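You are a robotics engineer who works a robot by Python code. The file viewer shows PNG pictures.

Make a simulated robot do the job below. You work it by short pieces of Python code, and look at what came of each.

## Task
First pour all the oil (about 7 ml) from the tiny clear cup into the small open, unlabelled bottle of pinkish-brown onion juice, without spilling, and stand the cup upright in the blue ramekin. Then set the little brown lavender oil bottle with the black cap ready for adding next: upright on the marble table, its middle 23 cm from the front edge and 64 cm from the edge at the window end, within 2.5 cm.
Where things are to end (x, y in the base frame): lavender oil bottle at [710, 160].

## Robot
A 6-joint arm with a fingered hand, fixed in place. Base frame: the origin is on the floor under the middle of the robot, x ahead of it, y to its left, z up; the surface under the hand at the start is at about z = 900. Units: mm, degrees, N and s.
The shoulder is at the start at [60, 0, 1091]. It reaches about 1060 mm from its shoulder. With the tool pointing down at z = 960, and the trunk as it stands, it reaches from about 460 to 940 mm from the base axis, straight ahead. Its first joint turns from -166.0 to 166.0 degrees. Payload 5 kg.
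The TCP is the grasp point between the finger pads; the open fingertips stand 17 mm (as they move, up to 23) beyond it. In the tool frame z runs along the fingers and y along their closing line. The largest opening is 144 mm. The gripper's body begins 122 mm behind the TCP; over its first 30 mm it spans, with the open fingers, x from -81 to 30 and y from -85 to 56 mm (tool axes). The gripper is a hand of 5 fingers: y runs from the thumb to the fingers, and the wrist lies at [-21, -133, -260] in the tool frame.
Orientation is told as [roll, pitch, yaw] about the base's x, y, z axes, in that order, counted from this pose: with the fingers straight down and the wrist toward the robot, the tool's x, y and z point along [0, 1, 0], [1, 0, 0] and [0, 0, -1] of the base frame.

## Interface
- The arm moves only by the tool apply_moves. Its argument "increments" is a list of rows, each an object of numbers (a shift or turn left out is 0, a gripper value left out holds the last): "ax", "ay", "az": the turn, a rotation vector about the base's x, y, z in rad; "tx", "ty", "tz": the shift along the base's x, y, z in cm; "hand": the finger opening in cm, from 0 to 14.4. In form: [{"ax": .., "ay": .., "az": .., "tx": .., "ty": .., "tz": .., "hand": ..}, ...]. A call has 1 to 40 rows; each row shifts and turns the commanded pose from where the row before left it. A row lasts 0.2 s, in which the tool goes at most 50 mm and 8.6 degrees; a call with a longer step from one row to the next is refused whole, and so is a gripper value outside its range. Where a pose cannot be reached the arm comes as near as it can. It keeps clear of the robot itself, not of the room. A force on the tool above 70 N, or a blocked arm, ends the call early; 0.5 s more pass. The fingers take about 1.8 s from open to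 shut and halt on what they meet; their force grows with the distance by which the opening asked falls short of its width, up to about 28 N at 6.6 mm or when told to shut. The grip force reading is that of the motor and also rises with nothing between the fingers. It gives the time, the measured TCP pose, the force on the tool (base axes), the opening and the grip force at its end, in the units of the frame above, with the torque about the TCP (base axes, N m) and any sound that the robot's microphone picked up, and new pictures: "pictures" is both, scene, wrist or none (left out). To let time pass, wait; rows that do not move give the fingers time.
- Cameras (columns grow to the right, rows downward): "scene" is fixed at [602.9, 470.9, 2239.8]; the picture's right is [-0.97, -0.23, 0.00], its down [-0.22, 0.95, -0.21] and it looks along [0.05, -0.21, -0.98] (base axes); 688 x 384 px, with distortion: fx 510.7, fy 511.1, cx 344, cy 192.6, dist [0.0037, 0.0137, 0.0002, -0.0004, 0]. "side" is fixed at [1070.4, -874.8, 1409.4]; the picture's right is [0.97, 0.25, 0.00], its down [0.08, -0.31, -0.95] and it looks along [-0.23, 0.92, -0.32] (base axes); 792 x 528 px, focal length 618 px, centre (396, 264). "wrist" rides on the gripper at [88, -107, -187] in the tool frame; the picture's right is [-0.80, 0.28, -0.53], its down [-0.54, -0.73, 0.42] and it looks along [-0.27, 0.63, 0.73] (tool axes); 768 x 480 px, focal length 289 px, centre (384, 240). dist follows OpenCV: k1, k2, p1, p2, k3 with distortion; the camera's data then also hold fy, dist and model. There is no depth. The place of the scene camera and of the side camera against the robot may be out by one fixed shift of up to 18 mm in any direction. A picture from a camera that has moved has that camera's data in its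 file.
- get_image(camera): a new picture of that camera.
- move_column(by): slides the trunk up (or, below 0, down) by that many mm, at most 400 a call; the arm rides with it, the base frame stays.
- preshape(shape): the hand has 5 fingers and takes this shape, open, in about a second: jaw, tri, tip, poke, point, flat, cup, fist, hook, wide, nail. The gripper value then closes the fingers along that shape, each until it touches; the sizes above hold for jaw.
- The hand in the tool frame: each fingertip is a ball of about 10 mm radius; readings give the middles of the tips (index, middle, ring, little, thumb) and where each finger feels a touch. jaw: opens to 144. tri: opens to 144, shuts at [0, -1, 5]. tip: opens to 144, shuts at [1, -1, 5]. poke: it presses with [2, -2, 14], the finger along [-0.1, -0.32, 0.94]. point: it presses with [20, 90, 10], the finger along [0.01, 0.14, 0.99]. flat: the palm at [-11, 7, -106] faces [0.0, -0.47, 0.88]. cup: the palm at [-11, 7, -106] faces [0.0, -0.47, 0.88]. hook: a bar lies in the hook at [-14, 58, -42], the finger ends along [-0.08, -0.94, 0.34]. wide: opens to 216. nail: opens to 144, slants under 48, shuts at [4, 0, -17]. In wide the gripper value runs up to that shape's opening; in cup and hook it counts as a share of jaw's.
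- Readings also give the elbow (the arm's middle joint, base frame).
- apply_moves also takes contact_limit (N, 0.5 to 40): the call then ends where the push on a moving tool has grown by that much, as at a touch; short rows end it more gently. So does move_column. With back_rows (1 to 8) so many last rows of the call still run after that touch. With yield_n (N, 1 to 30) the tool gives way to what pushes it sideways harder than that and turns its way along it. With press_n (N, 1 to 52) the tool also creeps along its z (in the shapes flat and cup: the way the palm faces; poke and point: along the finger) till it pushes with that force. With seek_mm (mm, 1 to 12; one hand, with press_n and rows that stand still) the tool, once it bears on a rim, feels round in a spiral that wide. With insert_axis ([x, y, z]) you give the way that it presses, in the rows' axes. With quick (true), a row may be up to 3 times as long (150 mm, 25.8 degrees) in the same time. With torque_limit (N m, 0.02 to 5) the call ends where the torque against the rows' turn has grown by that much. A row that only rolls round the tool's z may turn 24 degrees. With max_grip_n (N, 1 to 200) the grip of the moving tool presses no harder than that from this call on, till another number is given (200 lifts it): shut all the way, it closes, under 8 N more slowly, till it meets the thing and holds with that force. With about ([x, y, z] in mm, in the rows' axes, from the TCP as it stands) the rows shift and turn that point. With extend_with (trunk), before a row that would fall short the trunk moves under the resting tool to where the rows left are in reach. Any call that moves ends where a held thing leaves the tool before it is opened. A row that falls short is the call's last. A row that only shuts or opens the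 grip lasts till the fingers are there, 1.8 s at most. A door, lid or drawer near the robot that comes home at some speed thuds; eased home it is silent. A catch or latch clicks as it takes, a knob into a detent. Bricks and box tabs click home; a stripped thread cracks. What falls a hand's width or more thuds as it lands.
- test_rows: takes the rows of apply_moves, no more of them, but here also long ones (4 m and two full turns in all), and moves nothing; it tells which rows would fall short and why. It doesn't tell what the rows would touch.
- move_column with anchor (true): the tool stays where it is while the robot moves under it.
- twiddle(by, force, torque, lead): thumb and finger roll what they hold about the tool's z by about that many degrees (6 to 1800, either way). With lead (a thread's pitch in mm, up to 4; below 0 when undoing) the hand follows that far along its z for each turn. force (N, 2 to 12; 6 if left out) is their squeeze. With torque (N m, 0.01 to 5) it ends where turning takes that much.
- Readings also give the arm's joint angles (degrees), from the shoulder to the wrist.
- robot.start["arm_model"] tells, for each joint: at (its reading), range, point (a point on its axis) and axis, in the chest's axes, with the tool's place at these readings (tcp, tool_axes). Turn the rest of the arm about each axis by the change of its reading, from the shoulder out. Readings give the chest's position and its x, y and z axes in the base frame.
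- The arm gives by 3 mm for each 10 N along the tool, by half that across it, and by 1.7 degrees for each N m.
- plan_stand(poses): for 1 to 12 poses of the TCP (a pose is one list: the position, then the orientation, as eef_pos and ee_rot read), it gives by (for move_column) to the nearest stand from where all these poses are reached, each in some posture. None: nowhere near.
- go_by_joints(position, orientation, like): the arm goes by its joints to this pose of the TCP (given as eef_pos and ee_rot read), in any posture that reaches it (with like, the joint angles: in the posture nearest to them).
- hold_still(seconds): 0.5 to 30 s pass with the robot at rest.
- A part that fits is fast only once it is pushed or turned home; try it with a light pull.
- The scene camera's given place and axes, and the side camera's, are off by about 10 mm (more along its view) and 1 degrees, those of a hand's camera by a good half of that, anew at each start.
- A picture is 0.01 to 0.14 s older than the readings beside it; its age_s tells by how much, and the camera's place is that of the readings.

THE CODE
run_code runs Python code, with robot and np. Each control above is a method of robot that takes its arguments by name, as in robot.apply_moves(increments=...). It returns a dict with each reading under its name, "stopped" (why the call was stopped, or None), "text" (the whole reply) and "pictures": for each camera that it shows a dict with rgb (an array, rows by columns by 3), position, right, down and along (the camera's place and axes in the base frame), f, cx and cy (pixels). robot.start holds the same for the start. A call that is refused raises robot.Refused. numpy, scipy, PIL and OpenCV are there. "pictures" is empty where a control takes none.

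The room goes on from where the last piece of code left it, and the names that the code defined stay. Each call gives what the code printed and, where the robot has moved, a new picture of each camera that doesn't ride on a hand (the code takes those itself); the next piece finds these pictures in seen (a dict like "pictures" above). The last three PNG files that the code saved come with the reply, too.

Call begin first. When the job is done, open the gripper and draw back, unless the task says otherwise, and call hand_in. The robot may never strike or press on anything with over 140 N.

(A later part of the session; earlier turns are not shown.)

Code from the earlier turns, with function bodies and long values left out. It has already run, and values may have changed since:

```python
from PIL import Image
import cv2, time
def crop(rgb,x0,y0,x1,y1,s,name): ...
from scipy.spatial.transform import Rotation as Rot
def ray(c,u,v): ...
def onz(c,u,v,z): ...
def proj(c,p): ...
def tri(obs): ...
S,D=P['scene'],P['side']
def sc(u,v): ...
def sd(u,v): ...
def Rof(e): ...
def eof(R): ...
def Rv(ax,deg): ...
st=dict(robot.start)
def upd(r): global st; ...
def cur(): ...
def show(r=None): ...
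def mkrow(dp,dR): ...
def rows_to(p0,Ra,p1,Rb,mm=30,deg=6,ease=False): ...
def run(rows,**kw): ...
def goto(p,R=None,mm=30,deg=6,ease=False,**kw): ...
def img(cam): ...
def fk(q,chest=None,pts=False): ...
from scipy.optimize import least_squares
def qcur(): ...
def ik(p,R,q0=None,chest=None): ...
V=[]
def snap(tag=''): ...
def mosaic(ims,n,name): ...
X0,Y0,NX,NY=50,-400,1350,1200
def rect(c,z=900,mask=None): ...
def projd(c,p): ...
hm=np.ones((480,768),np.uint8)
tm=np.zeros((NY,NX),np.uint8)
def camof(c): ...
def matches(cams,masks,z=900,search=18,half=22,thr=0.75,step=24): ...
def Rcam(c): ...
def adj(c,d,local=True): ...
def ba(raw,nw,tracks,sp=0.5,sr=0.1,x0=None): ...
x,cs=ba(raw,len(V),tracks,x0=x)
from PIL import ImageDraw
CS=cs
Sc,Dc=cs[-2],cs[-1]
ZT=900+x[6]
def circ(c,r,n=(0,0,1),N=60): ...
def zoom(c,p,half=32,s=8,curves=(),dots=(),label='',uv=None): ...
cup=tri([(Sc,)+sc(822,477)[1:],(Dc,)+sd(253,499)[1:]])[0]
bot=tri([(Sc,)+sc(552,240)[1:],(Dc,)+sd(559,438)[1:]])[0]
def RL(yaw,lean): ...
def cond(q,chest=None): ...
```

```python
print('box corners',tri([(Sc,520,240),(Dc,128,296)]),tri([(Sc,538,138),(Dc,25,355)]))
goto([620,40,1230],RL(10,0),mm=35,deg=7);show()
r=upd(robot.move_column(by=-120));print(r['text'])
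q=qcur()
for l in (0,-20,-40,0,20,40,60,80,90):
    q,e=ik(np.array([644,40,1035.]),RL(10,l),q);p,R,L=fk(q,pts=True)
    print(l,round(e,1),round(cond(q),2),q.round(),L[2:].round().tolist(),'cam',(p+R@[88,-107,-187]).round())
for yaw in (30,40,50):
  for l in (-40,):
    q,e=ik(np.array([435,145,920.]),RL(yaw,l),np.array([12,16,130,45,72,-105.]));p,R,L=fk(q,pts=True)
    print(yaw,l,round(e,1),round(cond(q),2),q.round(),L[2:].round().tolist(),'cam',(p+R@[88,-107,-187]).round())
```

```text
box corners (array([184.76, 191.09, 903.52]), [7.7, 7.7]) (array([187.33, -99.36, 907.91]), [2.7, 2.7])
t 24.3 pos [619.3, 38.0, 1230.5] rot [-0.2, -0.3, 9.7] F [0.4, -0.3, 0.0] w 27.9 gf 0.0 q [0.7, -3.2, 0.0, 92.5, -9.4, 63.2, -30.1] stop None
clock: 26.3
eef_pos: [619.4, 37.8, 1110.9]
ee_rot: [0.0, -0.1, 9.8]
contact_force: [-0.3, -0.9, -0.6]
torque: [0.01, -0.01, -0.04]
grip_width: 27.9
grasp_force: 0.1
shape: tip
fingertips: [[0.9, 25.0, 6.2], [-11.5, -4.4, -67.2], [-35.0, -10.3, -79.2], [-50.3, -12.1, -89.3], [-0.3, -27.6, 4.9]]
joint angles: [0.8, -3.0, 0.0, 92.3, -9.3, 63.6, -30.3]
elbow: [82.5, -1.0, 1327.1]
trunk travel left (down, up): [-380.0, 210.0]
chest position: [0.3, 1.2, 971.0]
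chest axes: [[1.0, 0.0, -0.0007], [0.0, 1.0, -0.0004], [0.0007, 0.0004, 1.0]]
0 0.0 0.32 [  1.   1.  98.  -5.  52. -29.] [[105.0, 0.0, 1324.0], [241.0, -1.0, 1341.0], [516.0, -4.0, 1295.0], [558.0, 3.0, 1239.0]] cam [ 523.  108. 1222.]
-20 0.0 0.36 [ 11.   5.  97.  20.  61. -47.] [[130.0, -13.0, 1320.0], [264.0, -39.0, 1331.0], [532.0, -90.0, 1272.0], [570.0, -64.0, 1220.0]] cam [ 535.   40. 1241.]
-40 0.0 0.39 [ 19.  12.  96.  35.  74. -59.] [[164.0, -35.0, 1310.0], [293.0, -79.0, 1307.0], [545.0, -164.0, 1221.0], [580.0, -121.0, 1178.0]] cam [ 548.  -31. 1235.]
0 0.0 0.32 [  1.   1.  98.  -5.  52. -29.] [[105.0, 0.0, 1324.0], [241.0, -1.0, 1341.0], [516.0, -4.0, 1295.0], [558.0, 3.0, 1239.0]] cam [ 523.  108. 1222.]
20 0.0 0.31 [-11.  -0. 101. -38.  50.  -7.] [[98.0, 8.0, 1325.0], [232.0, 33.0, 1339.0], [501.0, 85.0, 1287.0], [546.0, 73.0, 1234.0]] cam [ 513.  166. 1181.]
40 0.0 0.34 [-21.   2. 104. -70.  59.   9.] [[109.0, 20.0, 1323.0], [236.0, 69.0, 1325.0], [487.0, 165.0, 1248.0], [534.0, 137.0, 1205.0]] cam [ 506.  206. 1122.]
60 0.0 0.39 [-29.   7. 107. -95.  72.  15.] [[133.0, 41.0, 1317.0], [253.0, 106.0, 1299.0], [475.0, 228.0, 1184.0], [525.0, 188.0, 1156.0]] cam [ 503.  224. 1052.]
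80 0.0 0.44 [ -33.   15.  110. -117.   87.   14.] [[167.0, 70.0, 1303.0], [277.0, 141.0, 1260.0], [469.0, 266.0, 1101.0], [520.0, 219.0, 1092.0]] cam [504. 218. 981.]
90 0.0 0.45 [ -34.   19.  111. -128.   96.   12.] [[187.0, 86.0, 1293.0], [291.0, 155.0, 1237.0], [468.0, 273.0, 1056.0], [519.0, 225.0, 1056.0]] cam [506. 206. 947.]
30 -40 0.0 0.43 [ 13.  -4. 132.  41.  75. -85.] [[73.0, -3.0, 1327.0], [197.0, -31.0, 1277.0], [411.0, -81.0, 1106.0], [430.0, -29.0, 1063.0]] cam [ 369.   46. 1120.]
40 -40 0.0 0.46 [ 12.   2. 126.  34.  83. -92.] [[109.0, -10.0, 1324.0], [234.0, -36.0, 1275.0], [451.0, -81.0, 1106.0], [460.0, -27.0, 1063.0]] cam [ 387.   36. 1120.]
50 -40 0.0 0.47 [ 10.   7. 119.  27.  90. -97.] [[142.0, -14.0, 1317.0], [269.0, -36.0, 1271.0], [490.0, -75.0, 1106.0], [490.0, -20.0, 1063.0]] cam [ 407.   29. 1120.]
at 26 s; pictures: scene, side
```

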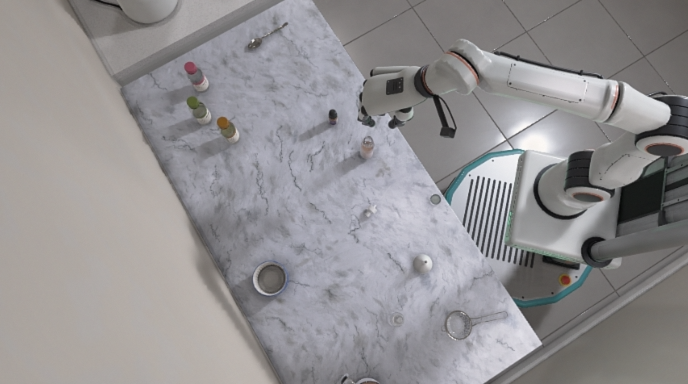

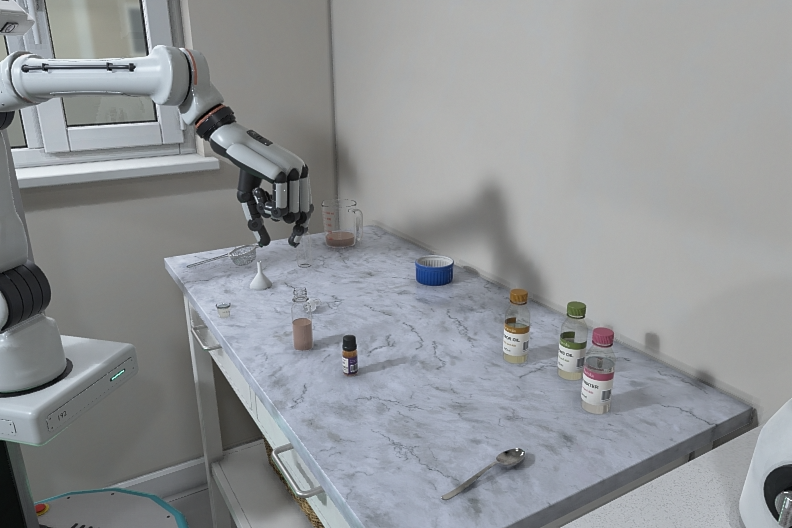

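```python
cmd=list(cur())
def go(p,R=None,mm=30,deg=6,ease=False,extra=0,**kw):
    R=cmd[1] if R is None else R
    rows=rows_to(cmd[0],cmd[1],p,R,mm,deg,ease)+[dict(tx=0.0)]*extra
    r=run(rows,**kw)
    cmd[:]=list(cur()) if r['stopped'] else [np.array(p,float),R]
    return r
def path(poses,**kw):
    rows=[];p0,Ra=cmd
    for p,R in poses: rows.append(mkrow(p-p0,R@Ra.T));p0,Ra=p,R
    r=run(rows,**kw); cmd[:]=list(cur()) if r['stopped'] else [np.array(p0,float),Ra]
    return r
def err():
    p,R=cur();return p-cmd[0],np.degrees(Rot.from_matrix(R@cmd[1].T).as_rotvec())
def full(tag):
    c=snap(tag);c['side']=img('side')['rgb'];c['scene']=img('scene')['rgb'];c['tips']=np.array(st['fingertips']);c['cmd']=(cmd[0].copy(),cmd[1].copy());c['q']=qcur();return c
AL=40;YAW=10
bot=np.array([644.4,54.2,1015.])
def cupframe(al): a=np.radians(al);return np.array([np.sin(a),0,-np.cos(a)]),np.array([np.cos(a),0,np.sin(a)])
at,et=cupframe(AL);pc=np.array([0.5,-1,5.5]);lip_t=pc+11*at+13.8*et
def pourpose(th,u,h,lip=None,v=0):
    R=RL(YAW,th-AL);e=RL(YAW,0)[:,0];n=RL(YAW,0)[:,1]
    return bot+u*e+v*n+[0,0,h]-R@(lip_t if lip is None else lip),R
n0=len(V)
go(*pourpose(0,-4,60),mm=20,deg=6);upd(robot.hold_still(seconds=.6));print(0,*err());full('reh0')
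th0=0
for th in (25,50,75,100,120):
    r=path([pourpose(t,-4,np.interp(t,[0,25,60,90],[60,42,33,30])) for t in np.linspace(th0,th,9)[1:]]);th0=th
    if r['stopped']:break
    e1=err();upd(robot.hold_still(seconds=.6));print(th,*e1,*err(),st['contact_force'],st['chest position']);full(f'reh{th}')
mosaic([c['rgb'] for c in V[n0:]],2,'a.png');mosaic([c['side'][60:400,100:500] for c in V[n0:]],3,'b.png')
```

```text
0 [ 1.24 -0.79 -0.69] [ 0.13  0.43 -0.1 ]
25 [0.91 0.24 0.05] [ 0.2   0.03 -0.4 ] [1.01 0.34 0.05] [ 0.2   0.03 -0.4 ] [0.0, 0.2, 0.5] [0.5, 1.1, 971.0]
50 [ 0.5   0.84 -1.78] [ 0.05  0.31 -0.2 ] [ 0.5   0.84 -1.88] [ 0.05  0.31 -0.2 ] [0.1, -0.1, 0.1] [0.4, 1.3, 971.0]
75 [ 1.03  2.64 -1.47] [ 0.16  0.23 -0.3 ] [ 1.03  2.34 -1.47] [ 0.16  0.23 -0.3 ] [0.6, -0.5, -0.4] [0.4, 1.5, 971.0]
100 [ 1.04  1.53 -0.48] [0. 0. 0.] [ 1.24  1.23 -0.28] [ 0.2   0.03 -0.  ] [0.0, -0.4, 0.0] [0.4, 1.7, 971.0]
120 [ 1.69  0.8  -0.8 ] [ 0.1   0.02 -0.1 ] [ 1.79  0.8  -0.7 ] [0.1  0.02 0.  ] [0.1, 0.0, -1.1] [1.4, 1.2, 971.5]
at 42 s; pictures: scene, side, a.png, b.png
```

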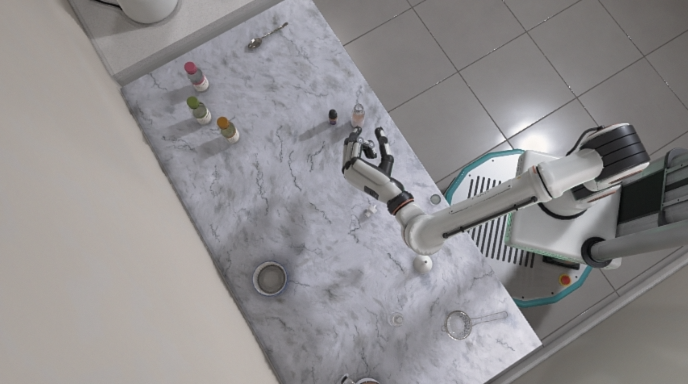

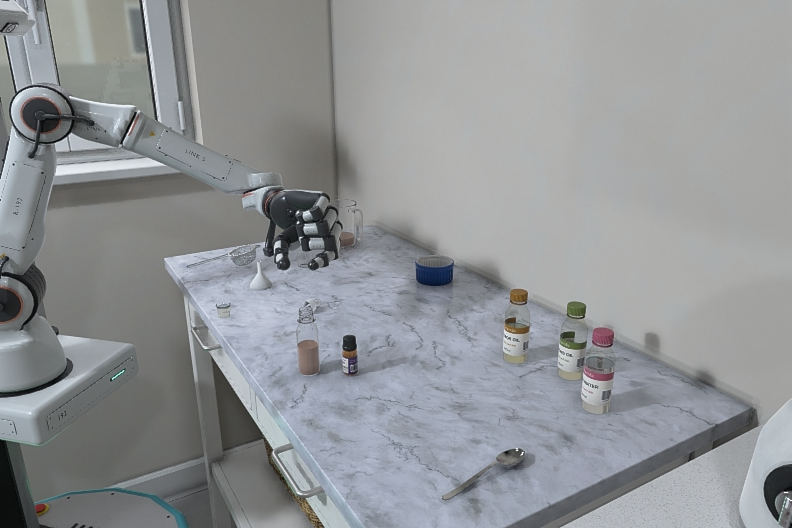

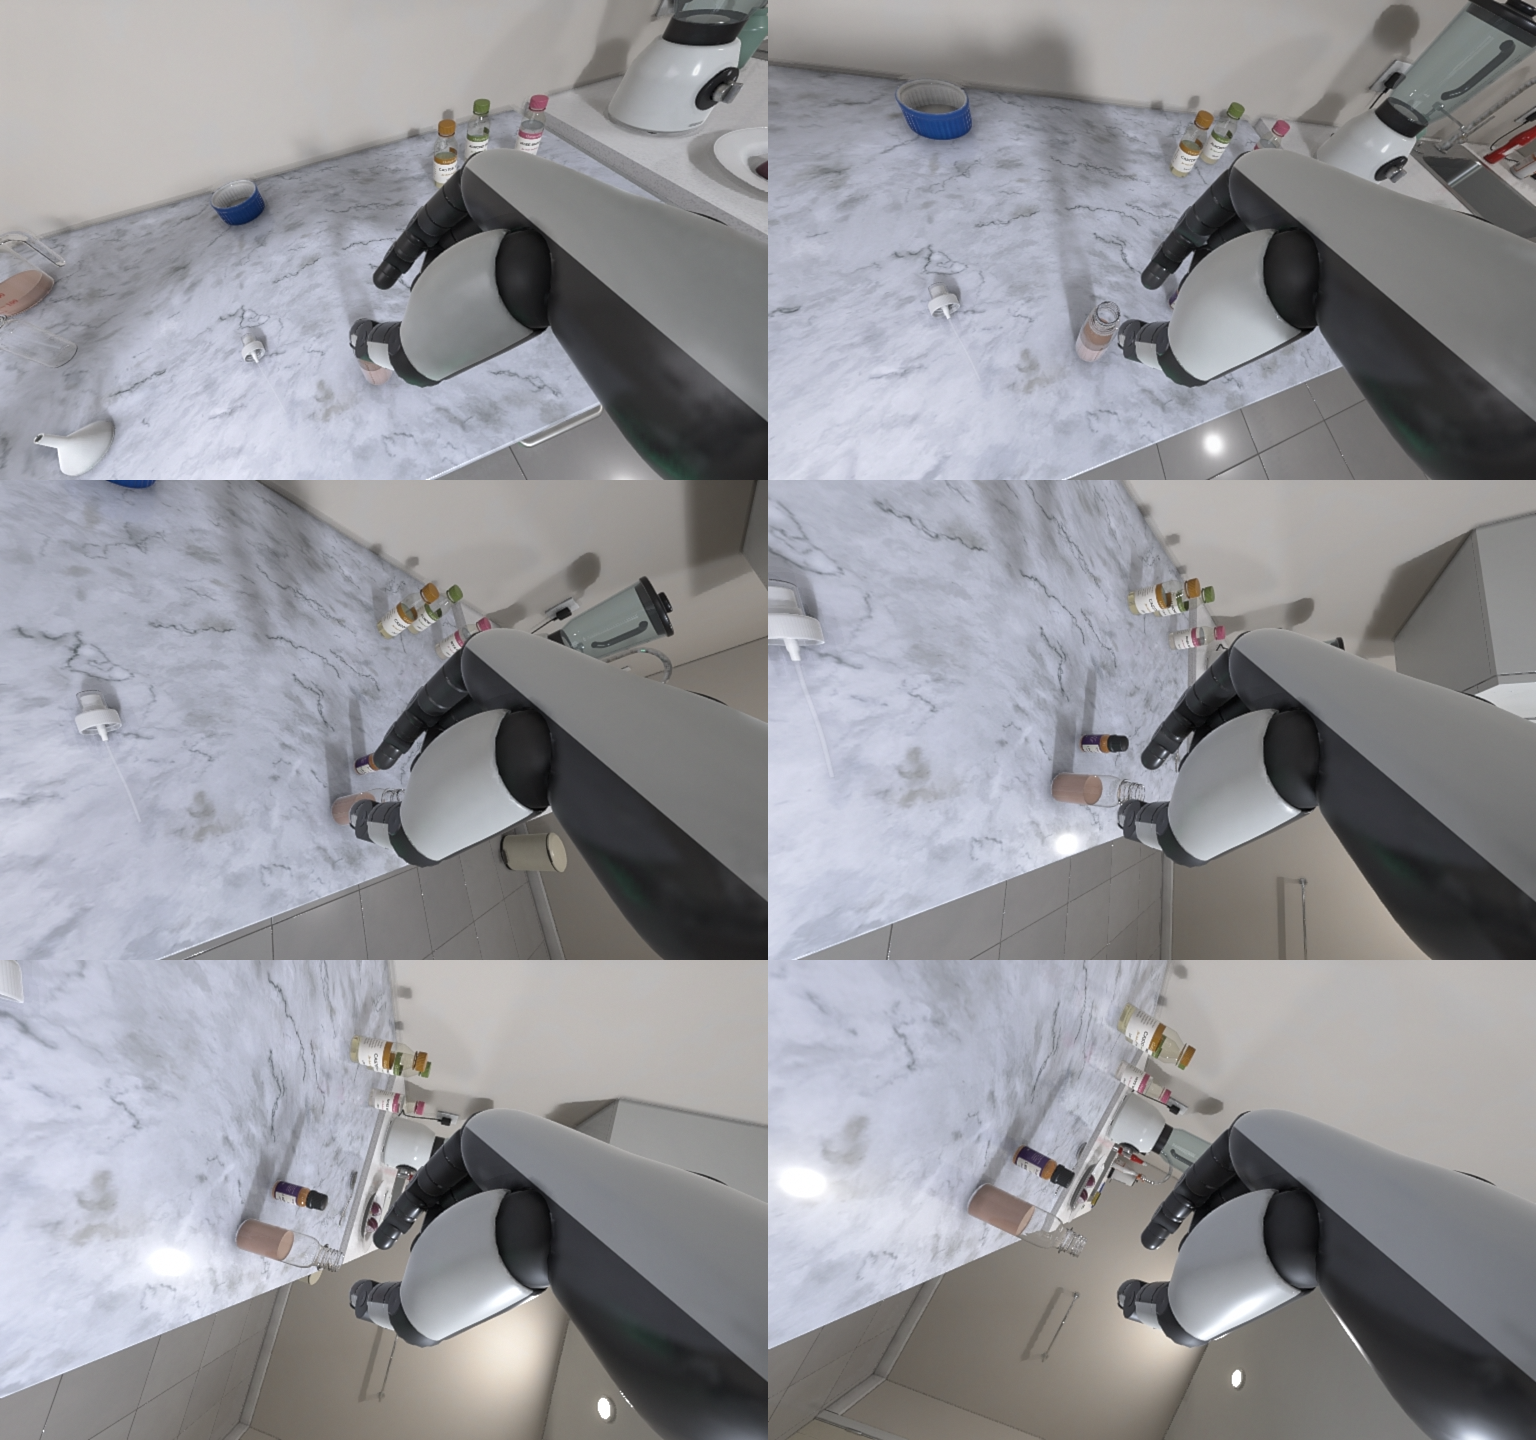

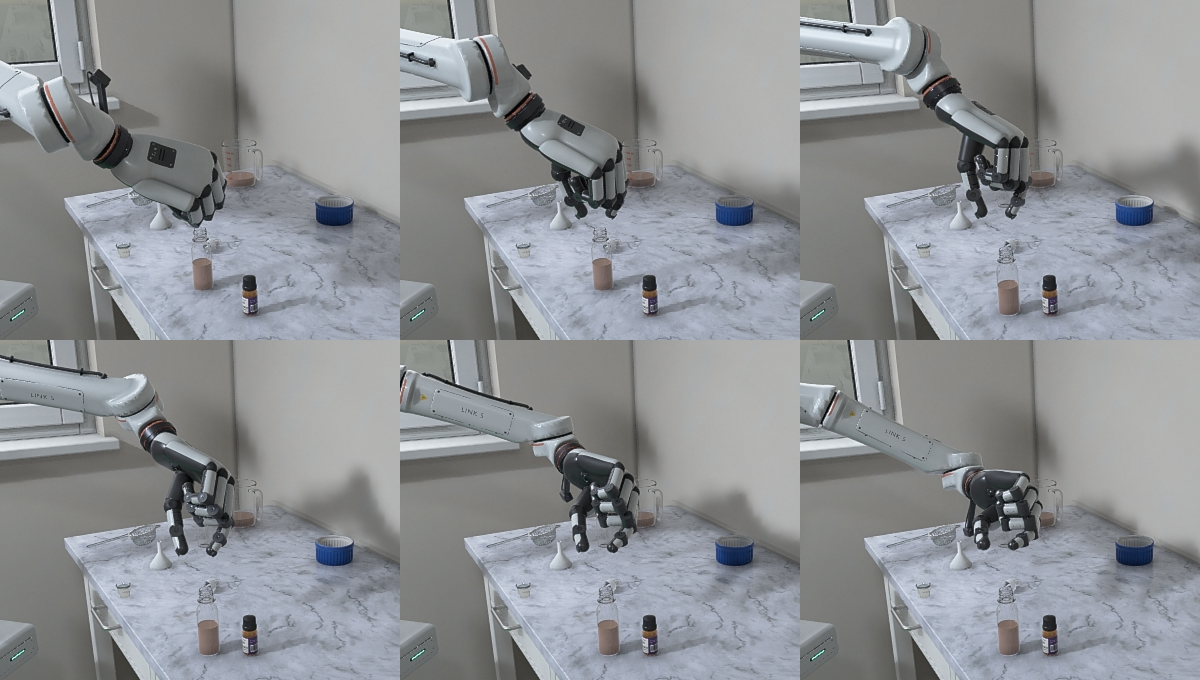

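```python
print(r['text']);print(st['text'])
def withrgb(c,rgb): d=dict(c);d['rgb']=rgb;return d
mosaic([zoom(withrgb(Dc,c['side']),None,75,4,uv=(312,315),label=c['tag']) for c in V[n0+1:n0+3]+V[-1:]]+[zoom(withrgb(Sc,c['scene']),None,50,6,uv=(362,135),label=c['tag']) for c in V[n0+1:n0+3]+V[-1:]],3,'a.png')
for c in V[n0:]: print(c['tag'],c['p'],'lowest tip centre z',min((c['p']+c['R']@t)[2] for t in c['tips']))
sn=withrgb(Sc,img('scene')['rgb']);dn=withrgb(Dc,img('side')['rgb'])
mosaic([zoom(dn,None,45,8,uv=(320,340)),zoom(sn,None,30,12,uv=(350,118))],2,'b.png')
```

```text
clock: 41.8
eef_pos: [647.3, 53.9, 1063.1]
ee_rot: [-79.9, 0.0, 9.9]
contact_force: [0.7, -0.6, 0.0]
torque: [0.04, -0.01, 0.02]
grip_width: 27.9
grasp_force: 0.1
shape: tip
fingertips: [[0.9, 25.0, 6.2], [-11.5, -4.4, -67.2], [-35.0, -10.3, -79.2], [-50.3, -12.1, -89.3], [-0.3, -27.6, 4.9]]
joint angles: [-34.1, 14.0, 0.0, 106.6, -115.8, 88.6, 9.8]
elbow: [162.4, 68.4, 1305.3]
joints allow a turn about the tool's z of: [70.0, -110.0]
trunk travel left (down, up): [-380.0, 210.0]
chest position: [1.4, 1.2, 971.5]
chest axes: [[1.0, 0.0, -0.0009], [0.0, 1.0, -0.001], [0.0009, 0.001, 1.0]]
clock: 42.4
eef_pos: [647.4, 53.9, 1063.2]
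ee_rot: [-79.9, 0.0, 10.0]
contact_force: [0.1, 0.0, -1.1]
mean force: [0.09, 0.16, -0.31]
torque: [-0.01, -0.01, 0.0]
grip_width: 27.9
grasp_force: 0.1
shape: tip
fingertips: [[0.9, 25.0, 6.2], [-11.5, -4.4, -67.2], [-35.0, -10.3, -79.2], [-50.3, -12.1, -89.3], [-0.3, -27.6, 4.9]]
joint angles: [-34.1, 14.0, 0.0, 106.6, -115.7, 88.6, 9.8]
elbow: [162.4, 68.4, 1305.3]
trunk travel left (down, up): [-380.0, 210.0]
chest position: [1.4, 1.2, 971.5]
chest axes: [[1.0, 0.0, -0.0009], [0.0, 1.0, -0.0011], [0.0009, 0.0011, 1.0]]
reh0 [ 650.4   32.2 1067.2] lowest tip centre z 1062.8709462792108
reh25 [ 650.4   32.  1058.1] lowest tip centre z 1052.3528679950484
reh50 [ 649.5   34.7 1057.7] lowest tip centre z 1051.3067727354253
reh75 [ 649.1   41.5 1060.3] lowest tip centre z 1054.608000553235
reh100 [ 648.    47.8 1063.4] lowest tip centre z 1059.5034290091344
reh120 [ 647.4   53.9 1063.2] lowest tip centre z 1061.2266734362527
at 42 s; pictures: a.png, b.png
```

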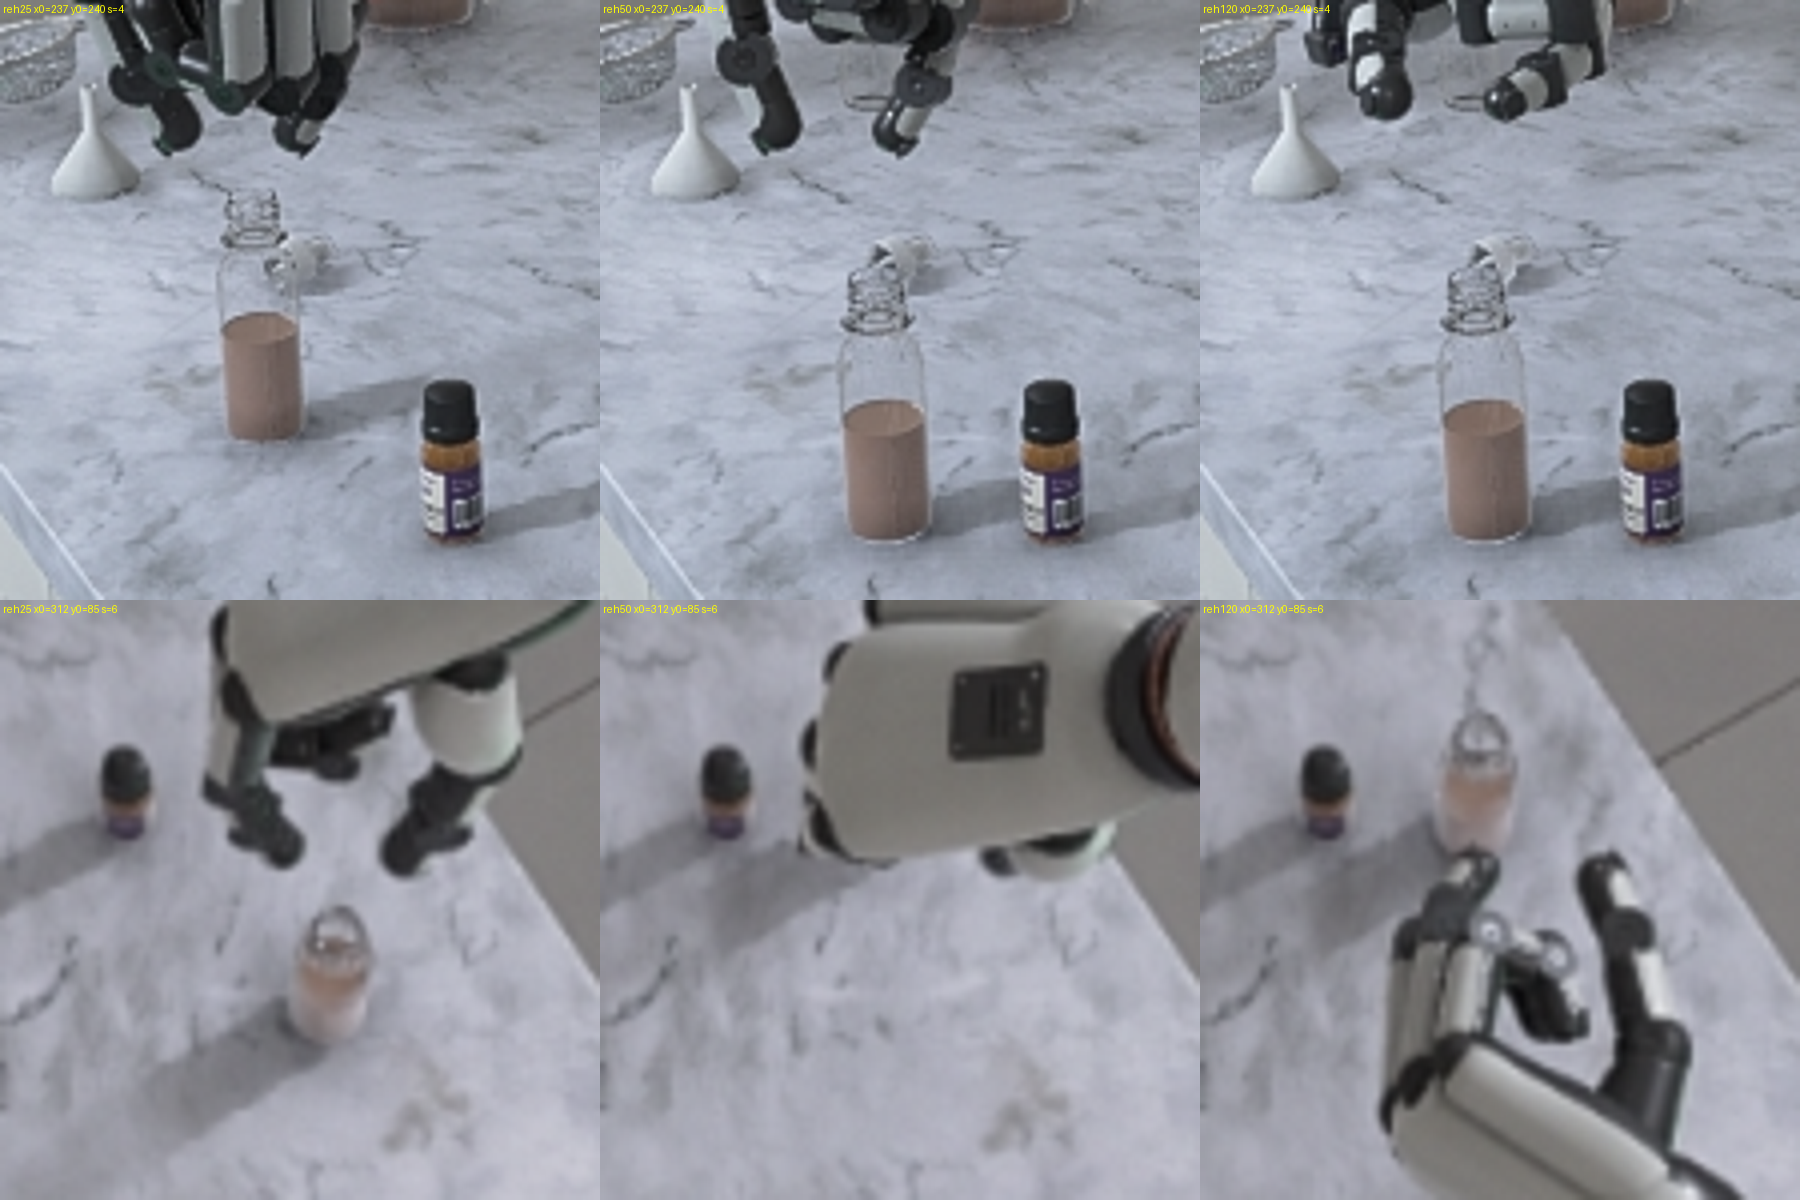

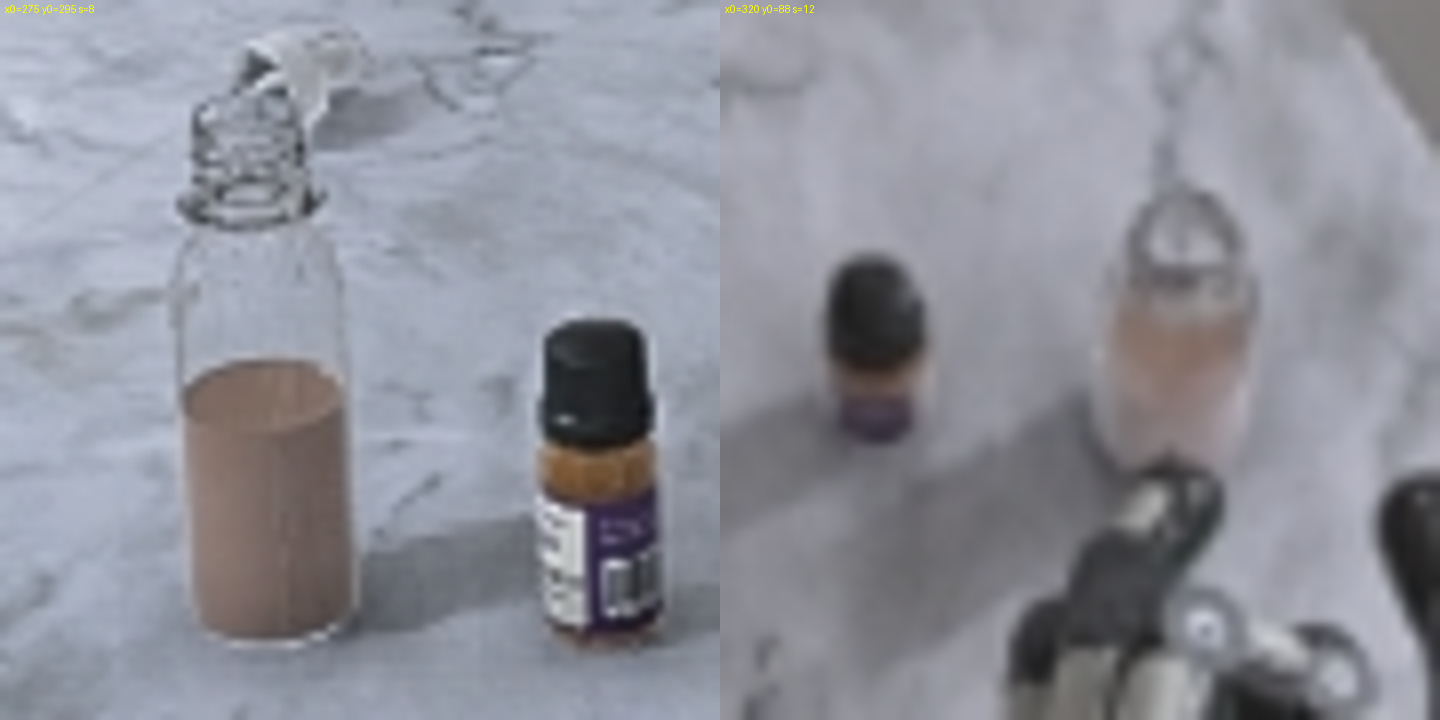

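```python
print(tri([(Dc,275+247/8,295+108/8),(Sc,320+(1185-720)/12,88+235/12)]))
cv2.circle(tm,(685-X0,-30-Y0),50,0,-1)
raw=[camof(c) for c in V]+[dict(S),dict(D)]
masks=[hm]*len(V)+[None,None]
x0=np.r_[x[:8+60],np.zeros(6*(len(V)-10)),x[-12:]]
cs=[adj(adj(c,x0[:6]),x0[8+6*i:14+6*i]) for i,c in enumerate(raw[:-2])]+[Sc,Dc]
tracks=matches(cs,masks,z=ZT,search=7,step=20);print(len(tracks),np.bincount([i for _,t in tracks for i,_ in t]))
x,CS=ba(raw,len(V),tracks,x0=x0);HE=x[:6].copy();Sc,Dc=CS[-2:];ZT=900+x[6]
print(x[8:].reshape(-1,6))
bot=tri([(Dc,275+247/8,295+108/8),(Sc,320+(1185-720)/12,88+235/12)])[0];print(bot)
for i in range(10,len(V)):
    c=CS[i];Rc=Rcam(c);pc_,Rc_=V[i]['cmd']
    print(V[i]['tag'],'cam in cmd tool frame',Rc_.T@(c['position']-pc_),Rot.from_matrix(Rc_.T@Rc).as_rotvec()*57.296)
mosaic([zoom(CS[i],bot,25,10,[circ(bot,11,N=24)],label=str(i)) for i in (13,14,15)]+[zoom(withrgb(Dc,dn['rgb']),bot,25,10,[circ(bot,11,N=24)]),zoom(withrgb(Sc,sn['rgb']),bot,25,10,[circ(bot,11,N=24)])],3,'a.png')
```

```text
(array([ 687.99,  -25.68, 1016.6 ]), [0.0, 0.0])
754 [457 396 367 372 313 300 257 191 338 315 400 361 324 251 126  46 716 335]
he [ 5.32  0.84  4.35  0.09 -0.28  0.06] z 900.7974589787478 median err 0.07949493519593526
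sd [0.37 0.51 0.45 0.04 0.03 0.04 0.42]
[[ -0.27  -0.28  -0.46   0.04  -0.03   0.03]
 [  0.09  -0.6   -0.3    0.09  -0.08   0.02]
 [  0.12  -0.63   0.62   0.08   0.01   0.  ]
 [  0.16  -0.74   0.73   0.1    0.04   0.01]
 [ -0.62   0.43  -0.47  -0.1    0.02   0.03]
 [ -0.24   0.49   1.31  -0.05  -0.07  -0.09]
 [ -0.27  -0.01   0.4    0.03   0.01  -0.01]
 [  0.27  -0.63  -0.17   0.07   0.11   0.01]
 [ -0.05   0.42  -1.02  -0.09  -0.03   0.01]
 [ -0.02   0.17   0.76   0.     0.06  -0.1 ]
 [  0.07   0.49  -0.78  -0.06   0.02   0.  ]
 [  0.52  -0.05  -0.16   0.05   0.05   0.06]
 [  0.06   0.15  -0.68  -0.05  -0.07   0.  ]
 [ -0.08   0.26  -0.46  -0.08   0.     0.04]
 [ -0.25   0.21   0.36  -0.03  -0.08  -0.03]
 [  0.55   0.32   0.37  -0.     0.05   0.03]
 [ -1.38   2.52 -23.28   0.62  -0.24  -0.3 ]
 [ -9.27   0.54  -0.94  -0.19  -0.23   0.33]]
[ 688.4   -25.12 1015.22]
reh0 cam in cmd tool frame [  81.59 -102.58 -187.42] [-34.46  45.78 142.62]
reh25 cam in cmd tool frame [  81.82 -103.46 -186.42] [-34.55  46.12 142.59]
reh50 cam in cmd tool frame [  81.53 -102.46 -186.07] [-34.45  45.6  142.54]
reh75 cam in cmd tool frame [  81.6  -101.97 -186.55] [-34.31  45.7  142.41]
reh100 cam in cmd tool frame [  82.15 -102.29 -187.08] [-34.56  45.75 142.35]
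reh120 cam in cmd tool frame [  82.39 -101.24 -186.34] [-34.57  45.91 142.34]
at 42 s; pictures: a.png
```

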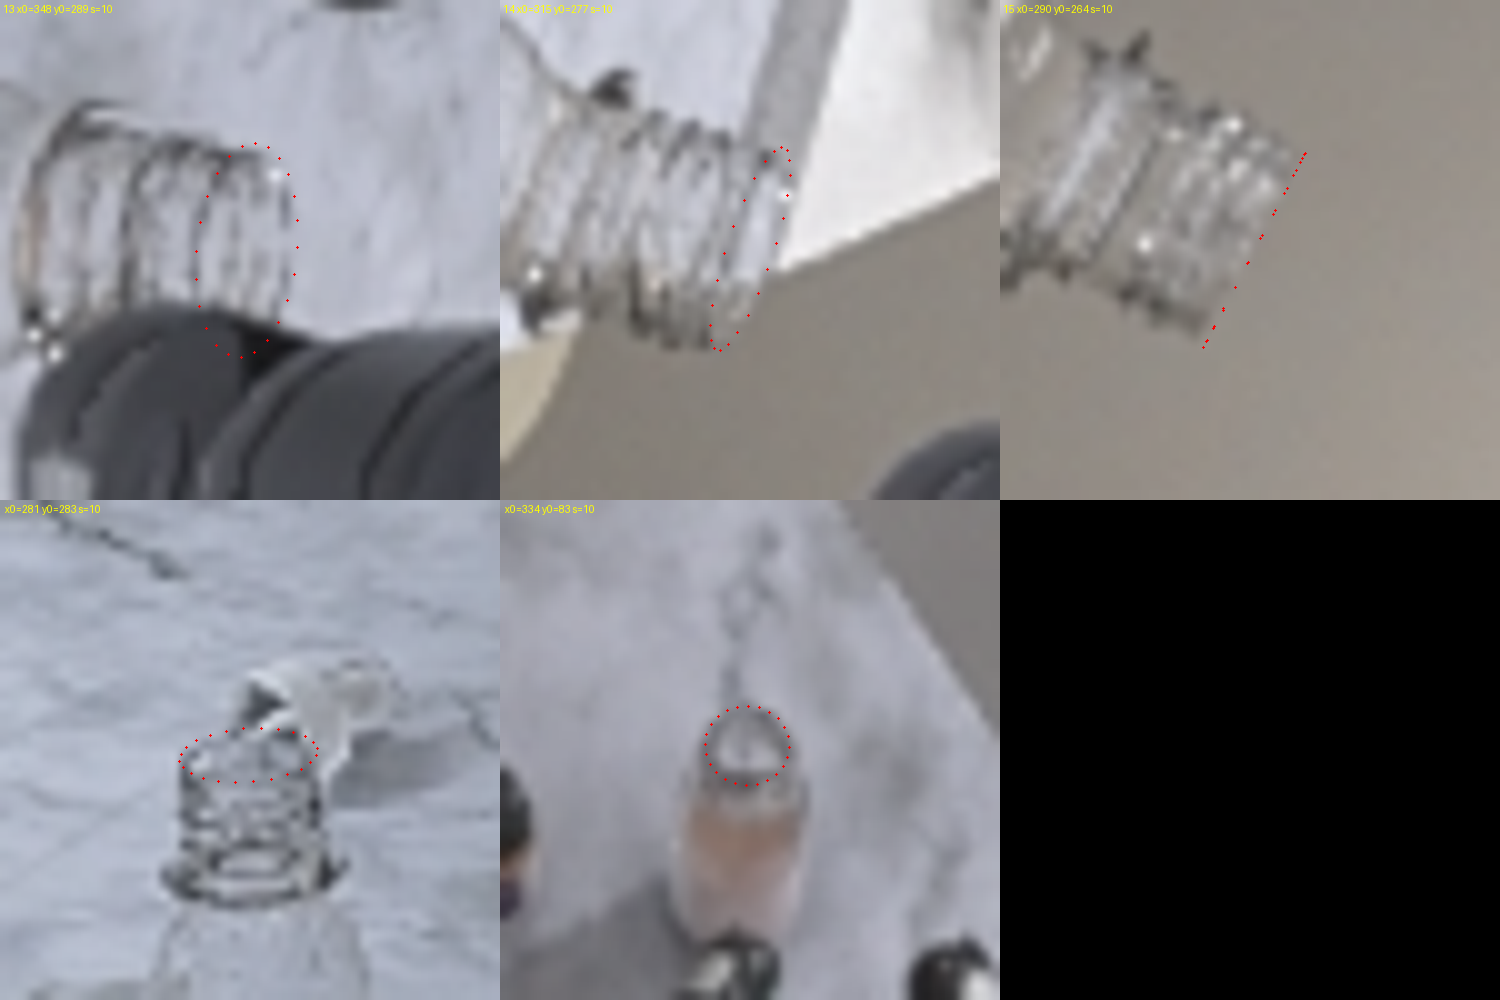

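```python
# mosaic of the table for localising new wrist pictures
def build():
    global MOS,MM
    acc=np.zeros((NY,NX));ww=np.zeros((NY,NX))
    gx,gy=np.meshgrid(np.arange(NX)+X0,np.arange(NY)+Y0);Pp=np.stack([gx,gy,np.full(gx.shape,ZT)],-1)
    for c in CS[:-2]:
        o,m=rect(c,ZT,hm);g=cv2.GaussianBlur(o,(0,0),1.3)-cv2.GaussianBlur(o,(0,0),7)
        m=cv2.erode(m,np.ones((21,21),np.uint8));d=Pp-c['position'];L=np.linalg.norm(d,axis=-1)
        w=m*(np.abs(d[...,2])/L/L*300)**4; acc+=w*np.clip(g,-30,30);ww+=w
    MOS=(acc/np.maximum(ww,1e-9)).astype(np.float32);MM=((ww>1e-3)*tm).astype(np.uint8)
build()
def loc(c,half=20,search=5,verbose=True):
    c1=adj(camof(c),HE);o,m=rect(c1,ZT,hm);g=cv2.GaussianBlur(o,(0,0),1.3)-cv2.GaussianBlur(o,(0,0),7)
    M=cv2.erode(m*MM,np.ones((2*half+9,)*2,np.uint8));W=[];U=[]
    for y in range(60,NY-60,18):
        for x_ in range(60,NX-60,18):
            if not M[y,x_]:continue
            T=MOS[y-half:y+half+1,x_-half:x_+half+1]
            if T.std()<2.2:continue
            cc=cv2.matchTemplate(g[y-half-search:y+half+search+1,x_-half-search:x_+half+search+1],T,cv2.TM_CCOEFF_NORMED);_,mv,_,(i,j)=cv2.minMaxLoc(cc)
            if mv<.8 or i in(0,2*search) or j in(0,2*search):continue
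            gx=(cc[j,i+1]-cc[j,i-1])/2;gy=(cc[j+1,i]-cc[j-1,i])/2
            H=np.array([[cc[j,i+1]-2*mv+cc[j,i-1],(cc[j+1,i+1]+cc[j-1,i-1]-cc[j+1,i-1]-cc[j-1,i+1])/4],[0,cc[j+1,i]-2*mv+cc[j-1,i]]]);H[1,0]=H[0,1]
            if np.linalg.eigvalsh(H).max()>-0.008:continue
            d=-np.linalg.solve(H,[gx,gy]);Pw=np.array([x_+X0,y+Y0,ZT]);W.append(Pw);U.append(projd(c1,Pw+[i-search+d[0],j-search+d[1],0]))
    if len(W)<8: print('few',len(W));return c1
    W=np.array(W);U=np.array(U)
    s=least_squares(lambda d:np.r_[(projd(adj(c1,d),W)-U).ravel()/.2,d[:3]/.8,d[3:]/.15],np.zeros(6),loss='soft_l1')
    if verbose:print('loc n',len(W),'d',s.x,'res',round(np.median(np.abs(s.fun[:-6]))*.2,2))
    return adj(c1,s.x)
def look(tag):
    c=full(tag);c['cal']=loc(c);pc_,Rc_=cmd
    print(tag,'cam in cmd frame',Rc_.T@(c['cal']['position']-pc_),Rot.from_matrix(Rc_.T@Rcam(c['cal'])).as_rotvec()*57.296);return c
go(cmd[0]+[0,0,25])
go([680,-50,1075],RL(10,10),mm=20,deg=7);upd(robot.hold_still(seconds=.6));a=look('bot1')
go([700,-70,1060],RL(10,-15),mm=20,deg=7);upd(robot.hold_still(seconds=.6));b=look('bot2')
go([500,100,1075],RL(35,-35),mm=25,deg=6)
go([435,145,990],RL(40,-40),mm=20,deg=6);run([dict(hand=4.6)]);upd(robot.hold_still(seconds=.6));print(st['text']);c=look('cup1')
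cup=tri([(Sc,)+sc(822,477)[1:],(Dc,)+sd(253,499)[1:]])[0];print(cup)
bot=np.array([688.4,-25.1,1014.])
mosaic([zoom(k['cal'],bot,25,12,[circ(bot,11,N=24)]) for k in(a,b)],2,'a.png')
Image.fromarray(c['rgb']).resize((1536,960),Image.BICUBIC).save('b.png')
```

```text
loc n 401 d [-1.45  0.65 -0.23  0.02  0.04  0.03] res 0.04
bot1 cam in cmd frame [  80.15 -102.71 -185.63] [-34.39  45.68 142.37]
loc n 435 d [-0.23 -0.03  0.75  0.03  0.04 -0.04] res 0.03
bot2 cam in cmd frame [  80.06 -102.45 -185.44] [-34.52  45.6  142.27]
clock: 53.6
eef_pos: [435.0, 144.7, 988.4]
ee_rot: [40.2, 0.2, 40.0]
contact_force: [-0.3, 0.3, -0.2]
mean force: [0.23, -0.09, 0.13]
torque: [-0.04, -0.01, 0.02]
grip_width: 42.8
grasp_force: 0.1
shape: tip
fingertips: [[0.2, 33.1, 5.9], [-11.5, -4.4, -67.2], [-35.0, -10.3, -79.2], [-50.3, -12.1, -89.3], [-0.6, -34.1, 5.1]]
joint angles: [11.8, -3.5, 0.0, 120.6, 28.1, 90.1, -85.3]
elbow: [77.3, -1.9, 1324.9]
trunk travel left (down, up): [-380.0, 210.0]
chest position: [0.9, 1.0, 971.1]
chest axes: [[1.0, 0.0, -0.0005], [0.0, 1.0, -0.0004], [0.0005, 0.0004, 1.0]]
loc n 408 d [0.05 0.46 0.3  0.11 0.04 0.05] res 0.04
cup1 cam in cmd frame [  80.96 -102.6  -186.67] [-34.42  45.88 142.45]
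[435.49 145.19 926.75]
at 54 s; pictures: scene, side, a.png, b.png
```

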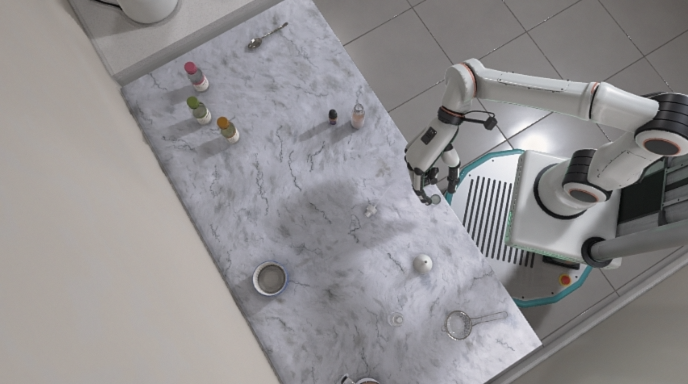

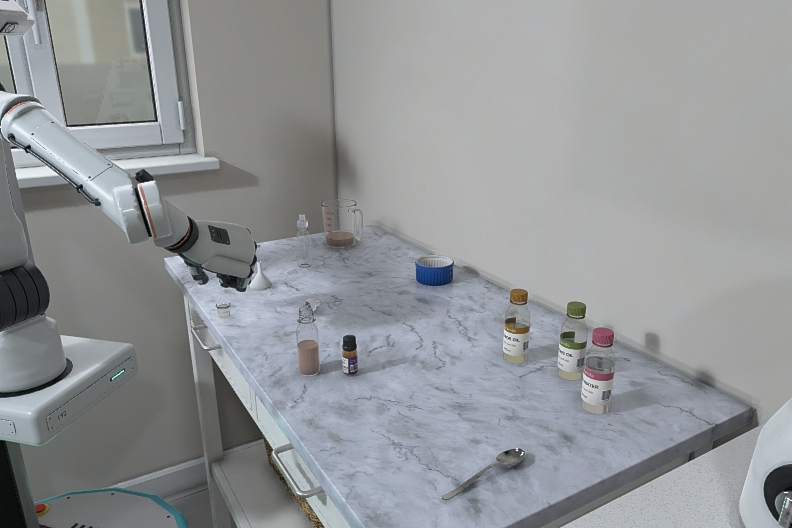

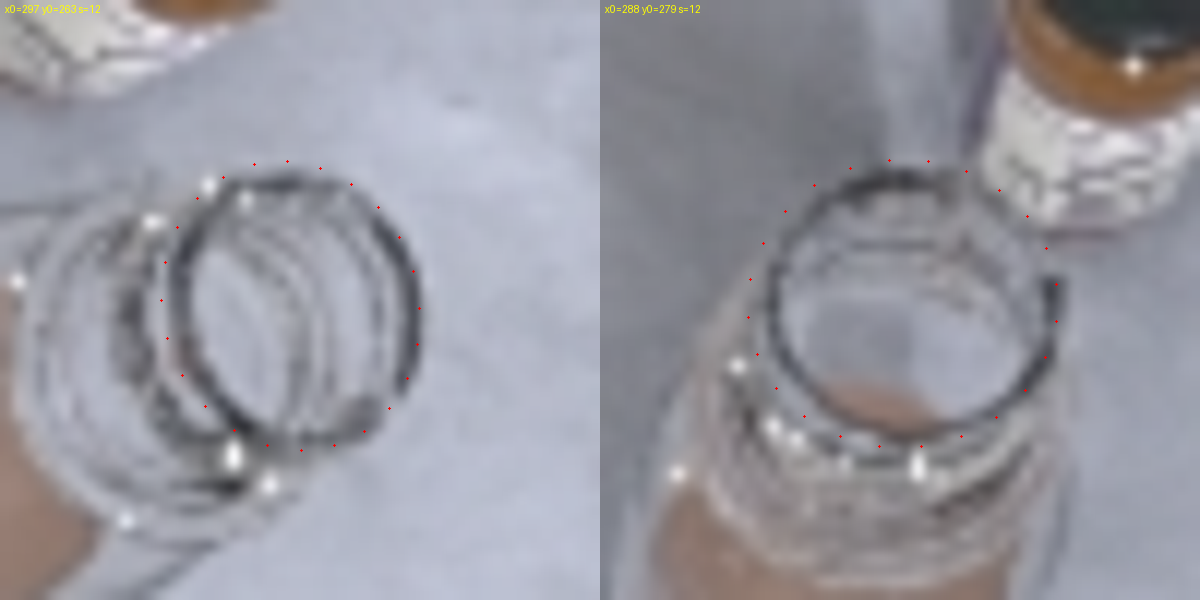

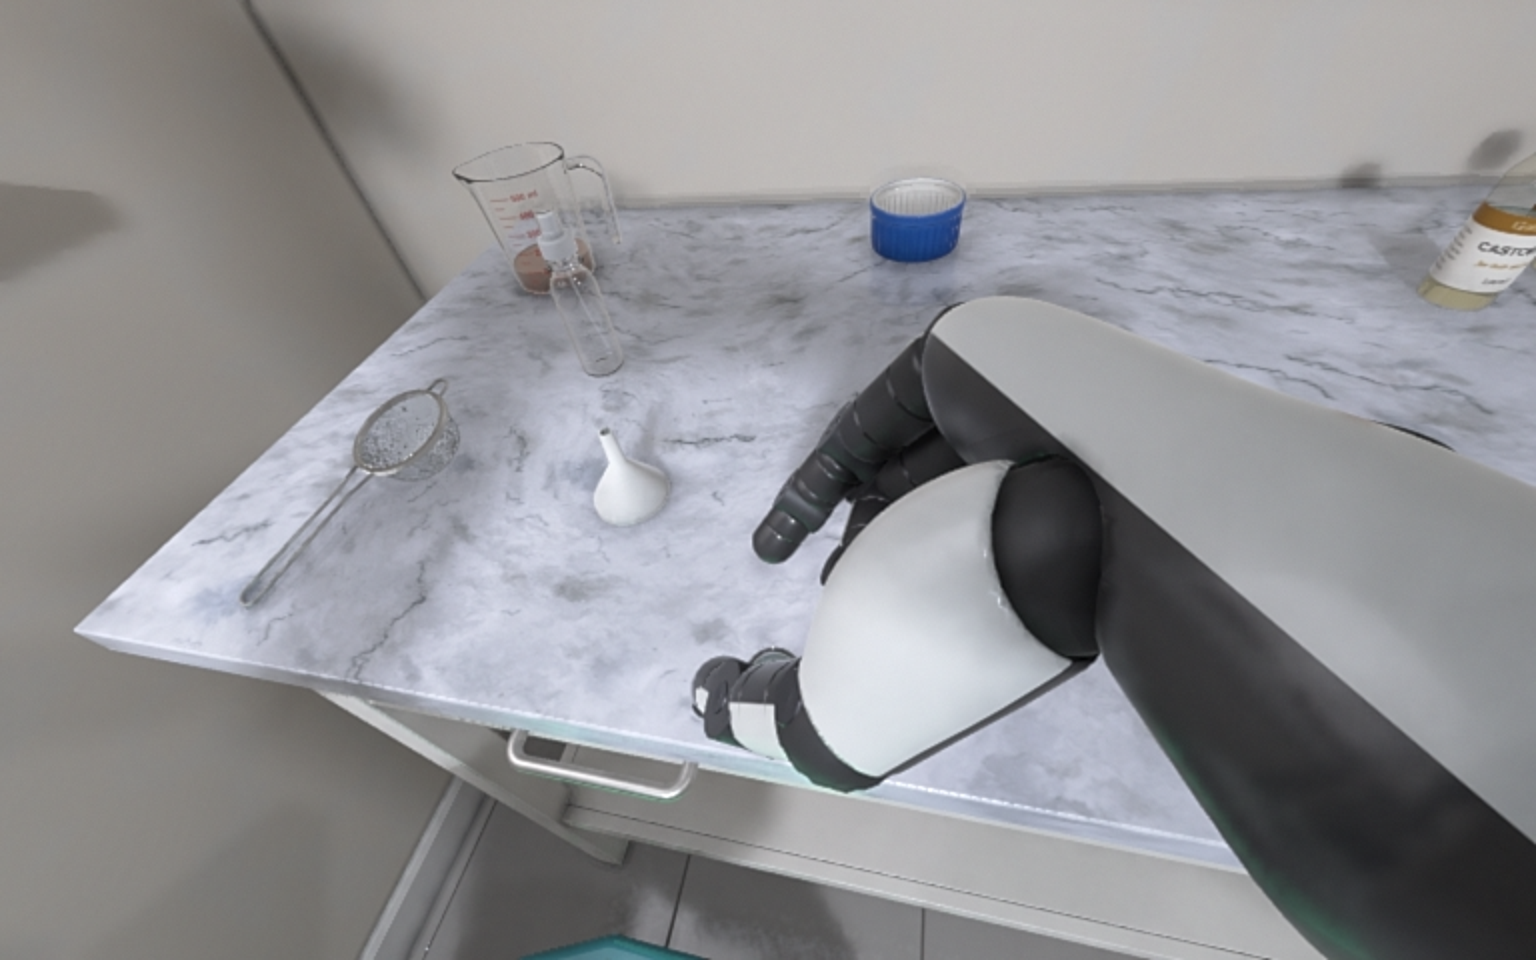

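```python
for i in range(16): V[i]['cal']=CS[i]
Ct=np.mean([v['R'].T@(v['cal']['position']-v['p']) for v in V],0)
Rct=Rot.from_matrix([v['R'].T@Rcam(v['cal']) for v in V]).mean().as_matrix();print(Ct,Rot.from_matrix(Rct).as_rotvec()*57.296)
def toolof(v):
    R=Rcam(v['cal'])@Rct.T;return v['cal']['position']-R@Ct,R
def sph(c,p,r): return circ(p,r,np.array(p)-c['position'],N=20)
def tipsov(v,c,half,s):
    p,R=toolof(v);T=[p+R@v['tips'][k] for k in(0,4)]
    return zoom(c,p,half,s,[sph(c,T[0],10),sph(c,T[1],11)],T,v['tag'])
ims=[]
for i in (12,13,15):
    v=V[i];ims+=[tipsov(v,withrgb(Dc,v['side']),30,8)]
for i in (11,15):
    v=V[i];ims+=[tipsov(v,withrgb(Sc,v['scene']),20,12)]
ims+=[tipsov(V[-1],V[-1]['cal'],60,4)]
mosaic(ims,3,'a.png')
from scipy.ndimage import map_coordinates
from scipy.optimize import minimize
def samp(c,pts):
    g=cv2.cvtColor(c['rgb'],cv2.COLOR_RGB2GRAY).astype(float);uv=projd(c,pts)-.5
    return map_coordinates(g,[uv[:,1],uv[:,0]],order=1)
def ringfit(cs_,p0,r0,fixz=None):
    def f(y):
        p=np.array([y[0],y[1],y[2] if fixz is None else fixz])
        return sum(np.mean(samp(c,circ(p,y[3]))-.5*samp(c,circ(p,y[3]+1.6))-.5*samp(c,circ(p,y[3]-1.6))) for c in cs_)
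    s=minimize(f,np.r_[p0,r0],method='Nelder-Mead',options=dict(initial_simplex=np.r_[p0,r0]+np.vstack([np.zeros(4),np.eye(4)*.7])));return s.x
o=ringfit([V[i]['cal'] for i in(1,2,3,5,9,11)],[644.4,54.2,1014],10);print('old mouth',o)
print('new',ringfit([a['cal'],b['cal']],bot,10),ringfit([a['cal'],b['cal']],bot,10,o[2]))
print('cup',ringfit([V[i]['cal'] for i in(0,2,3,4,5)],cup,13))
```

```text
[  81.58 -104.29 -186.48] [-34.64  45.97 142.24]
old mouth [ 644.33   54.82 1013.98    9.92]
new [ 688.71  -25.82 1013.54    9.95] [ 688.48  -25.79 1014.92    9.91]
cup [435.07 145.26 925.82  12.92]
at 54 s; pictures: a.png
```

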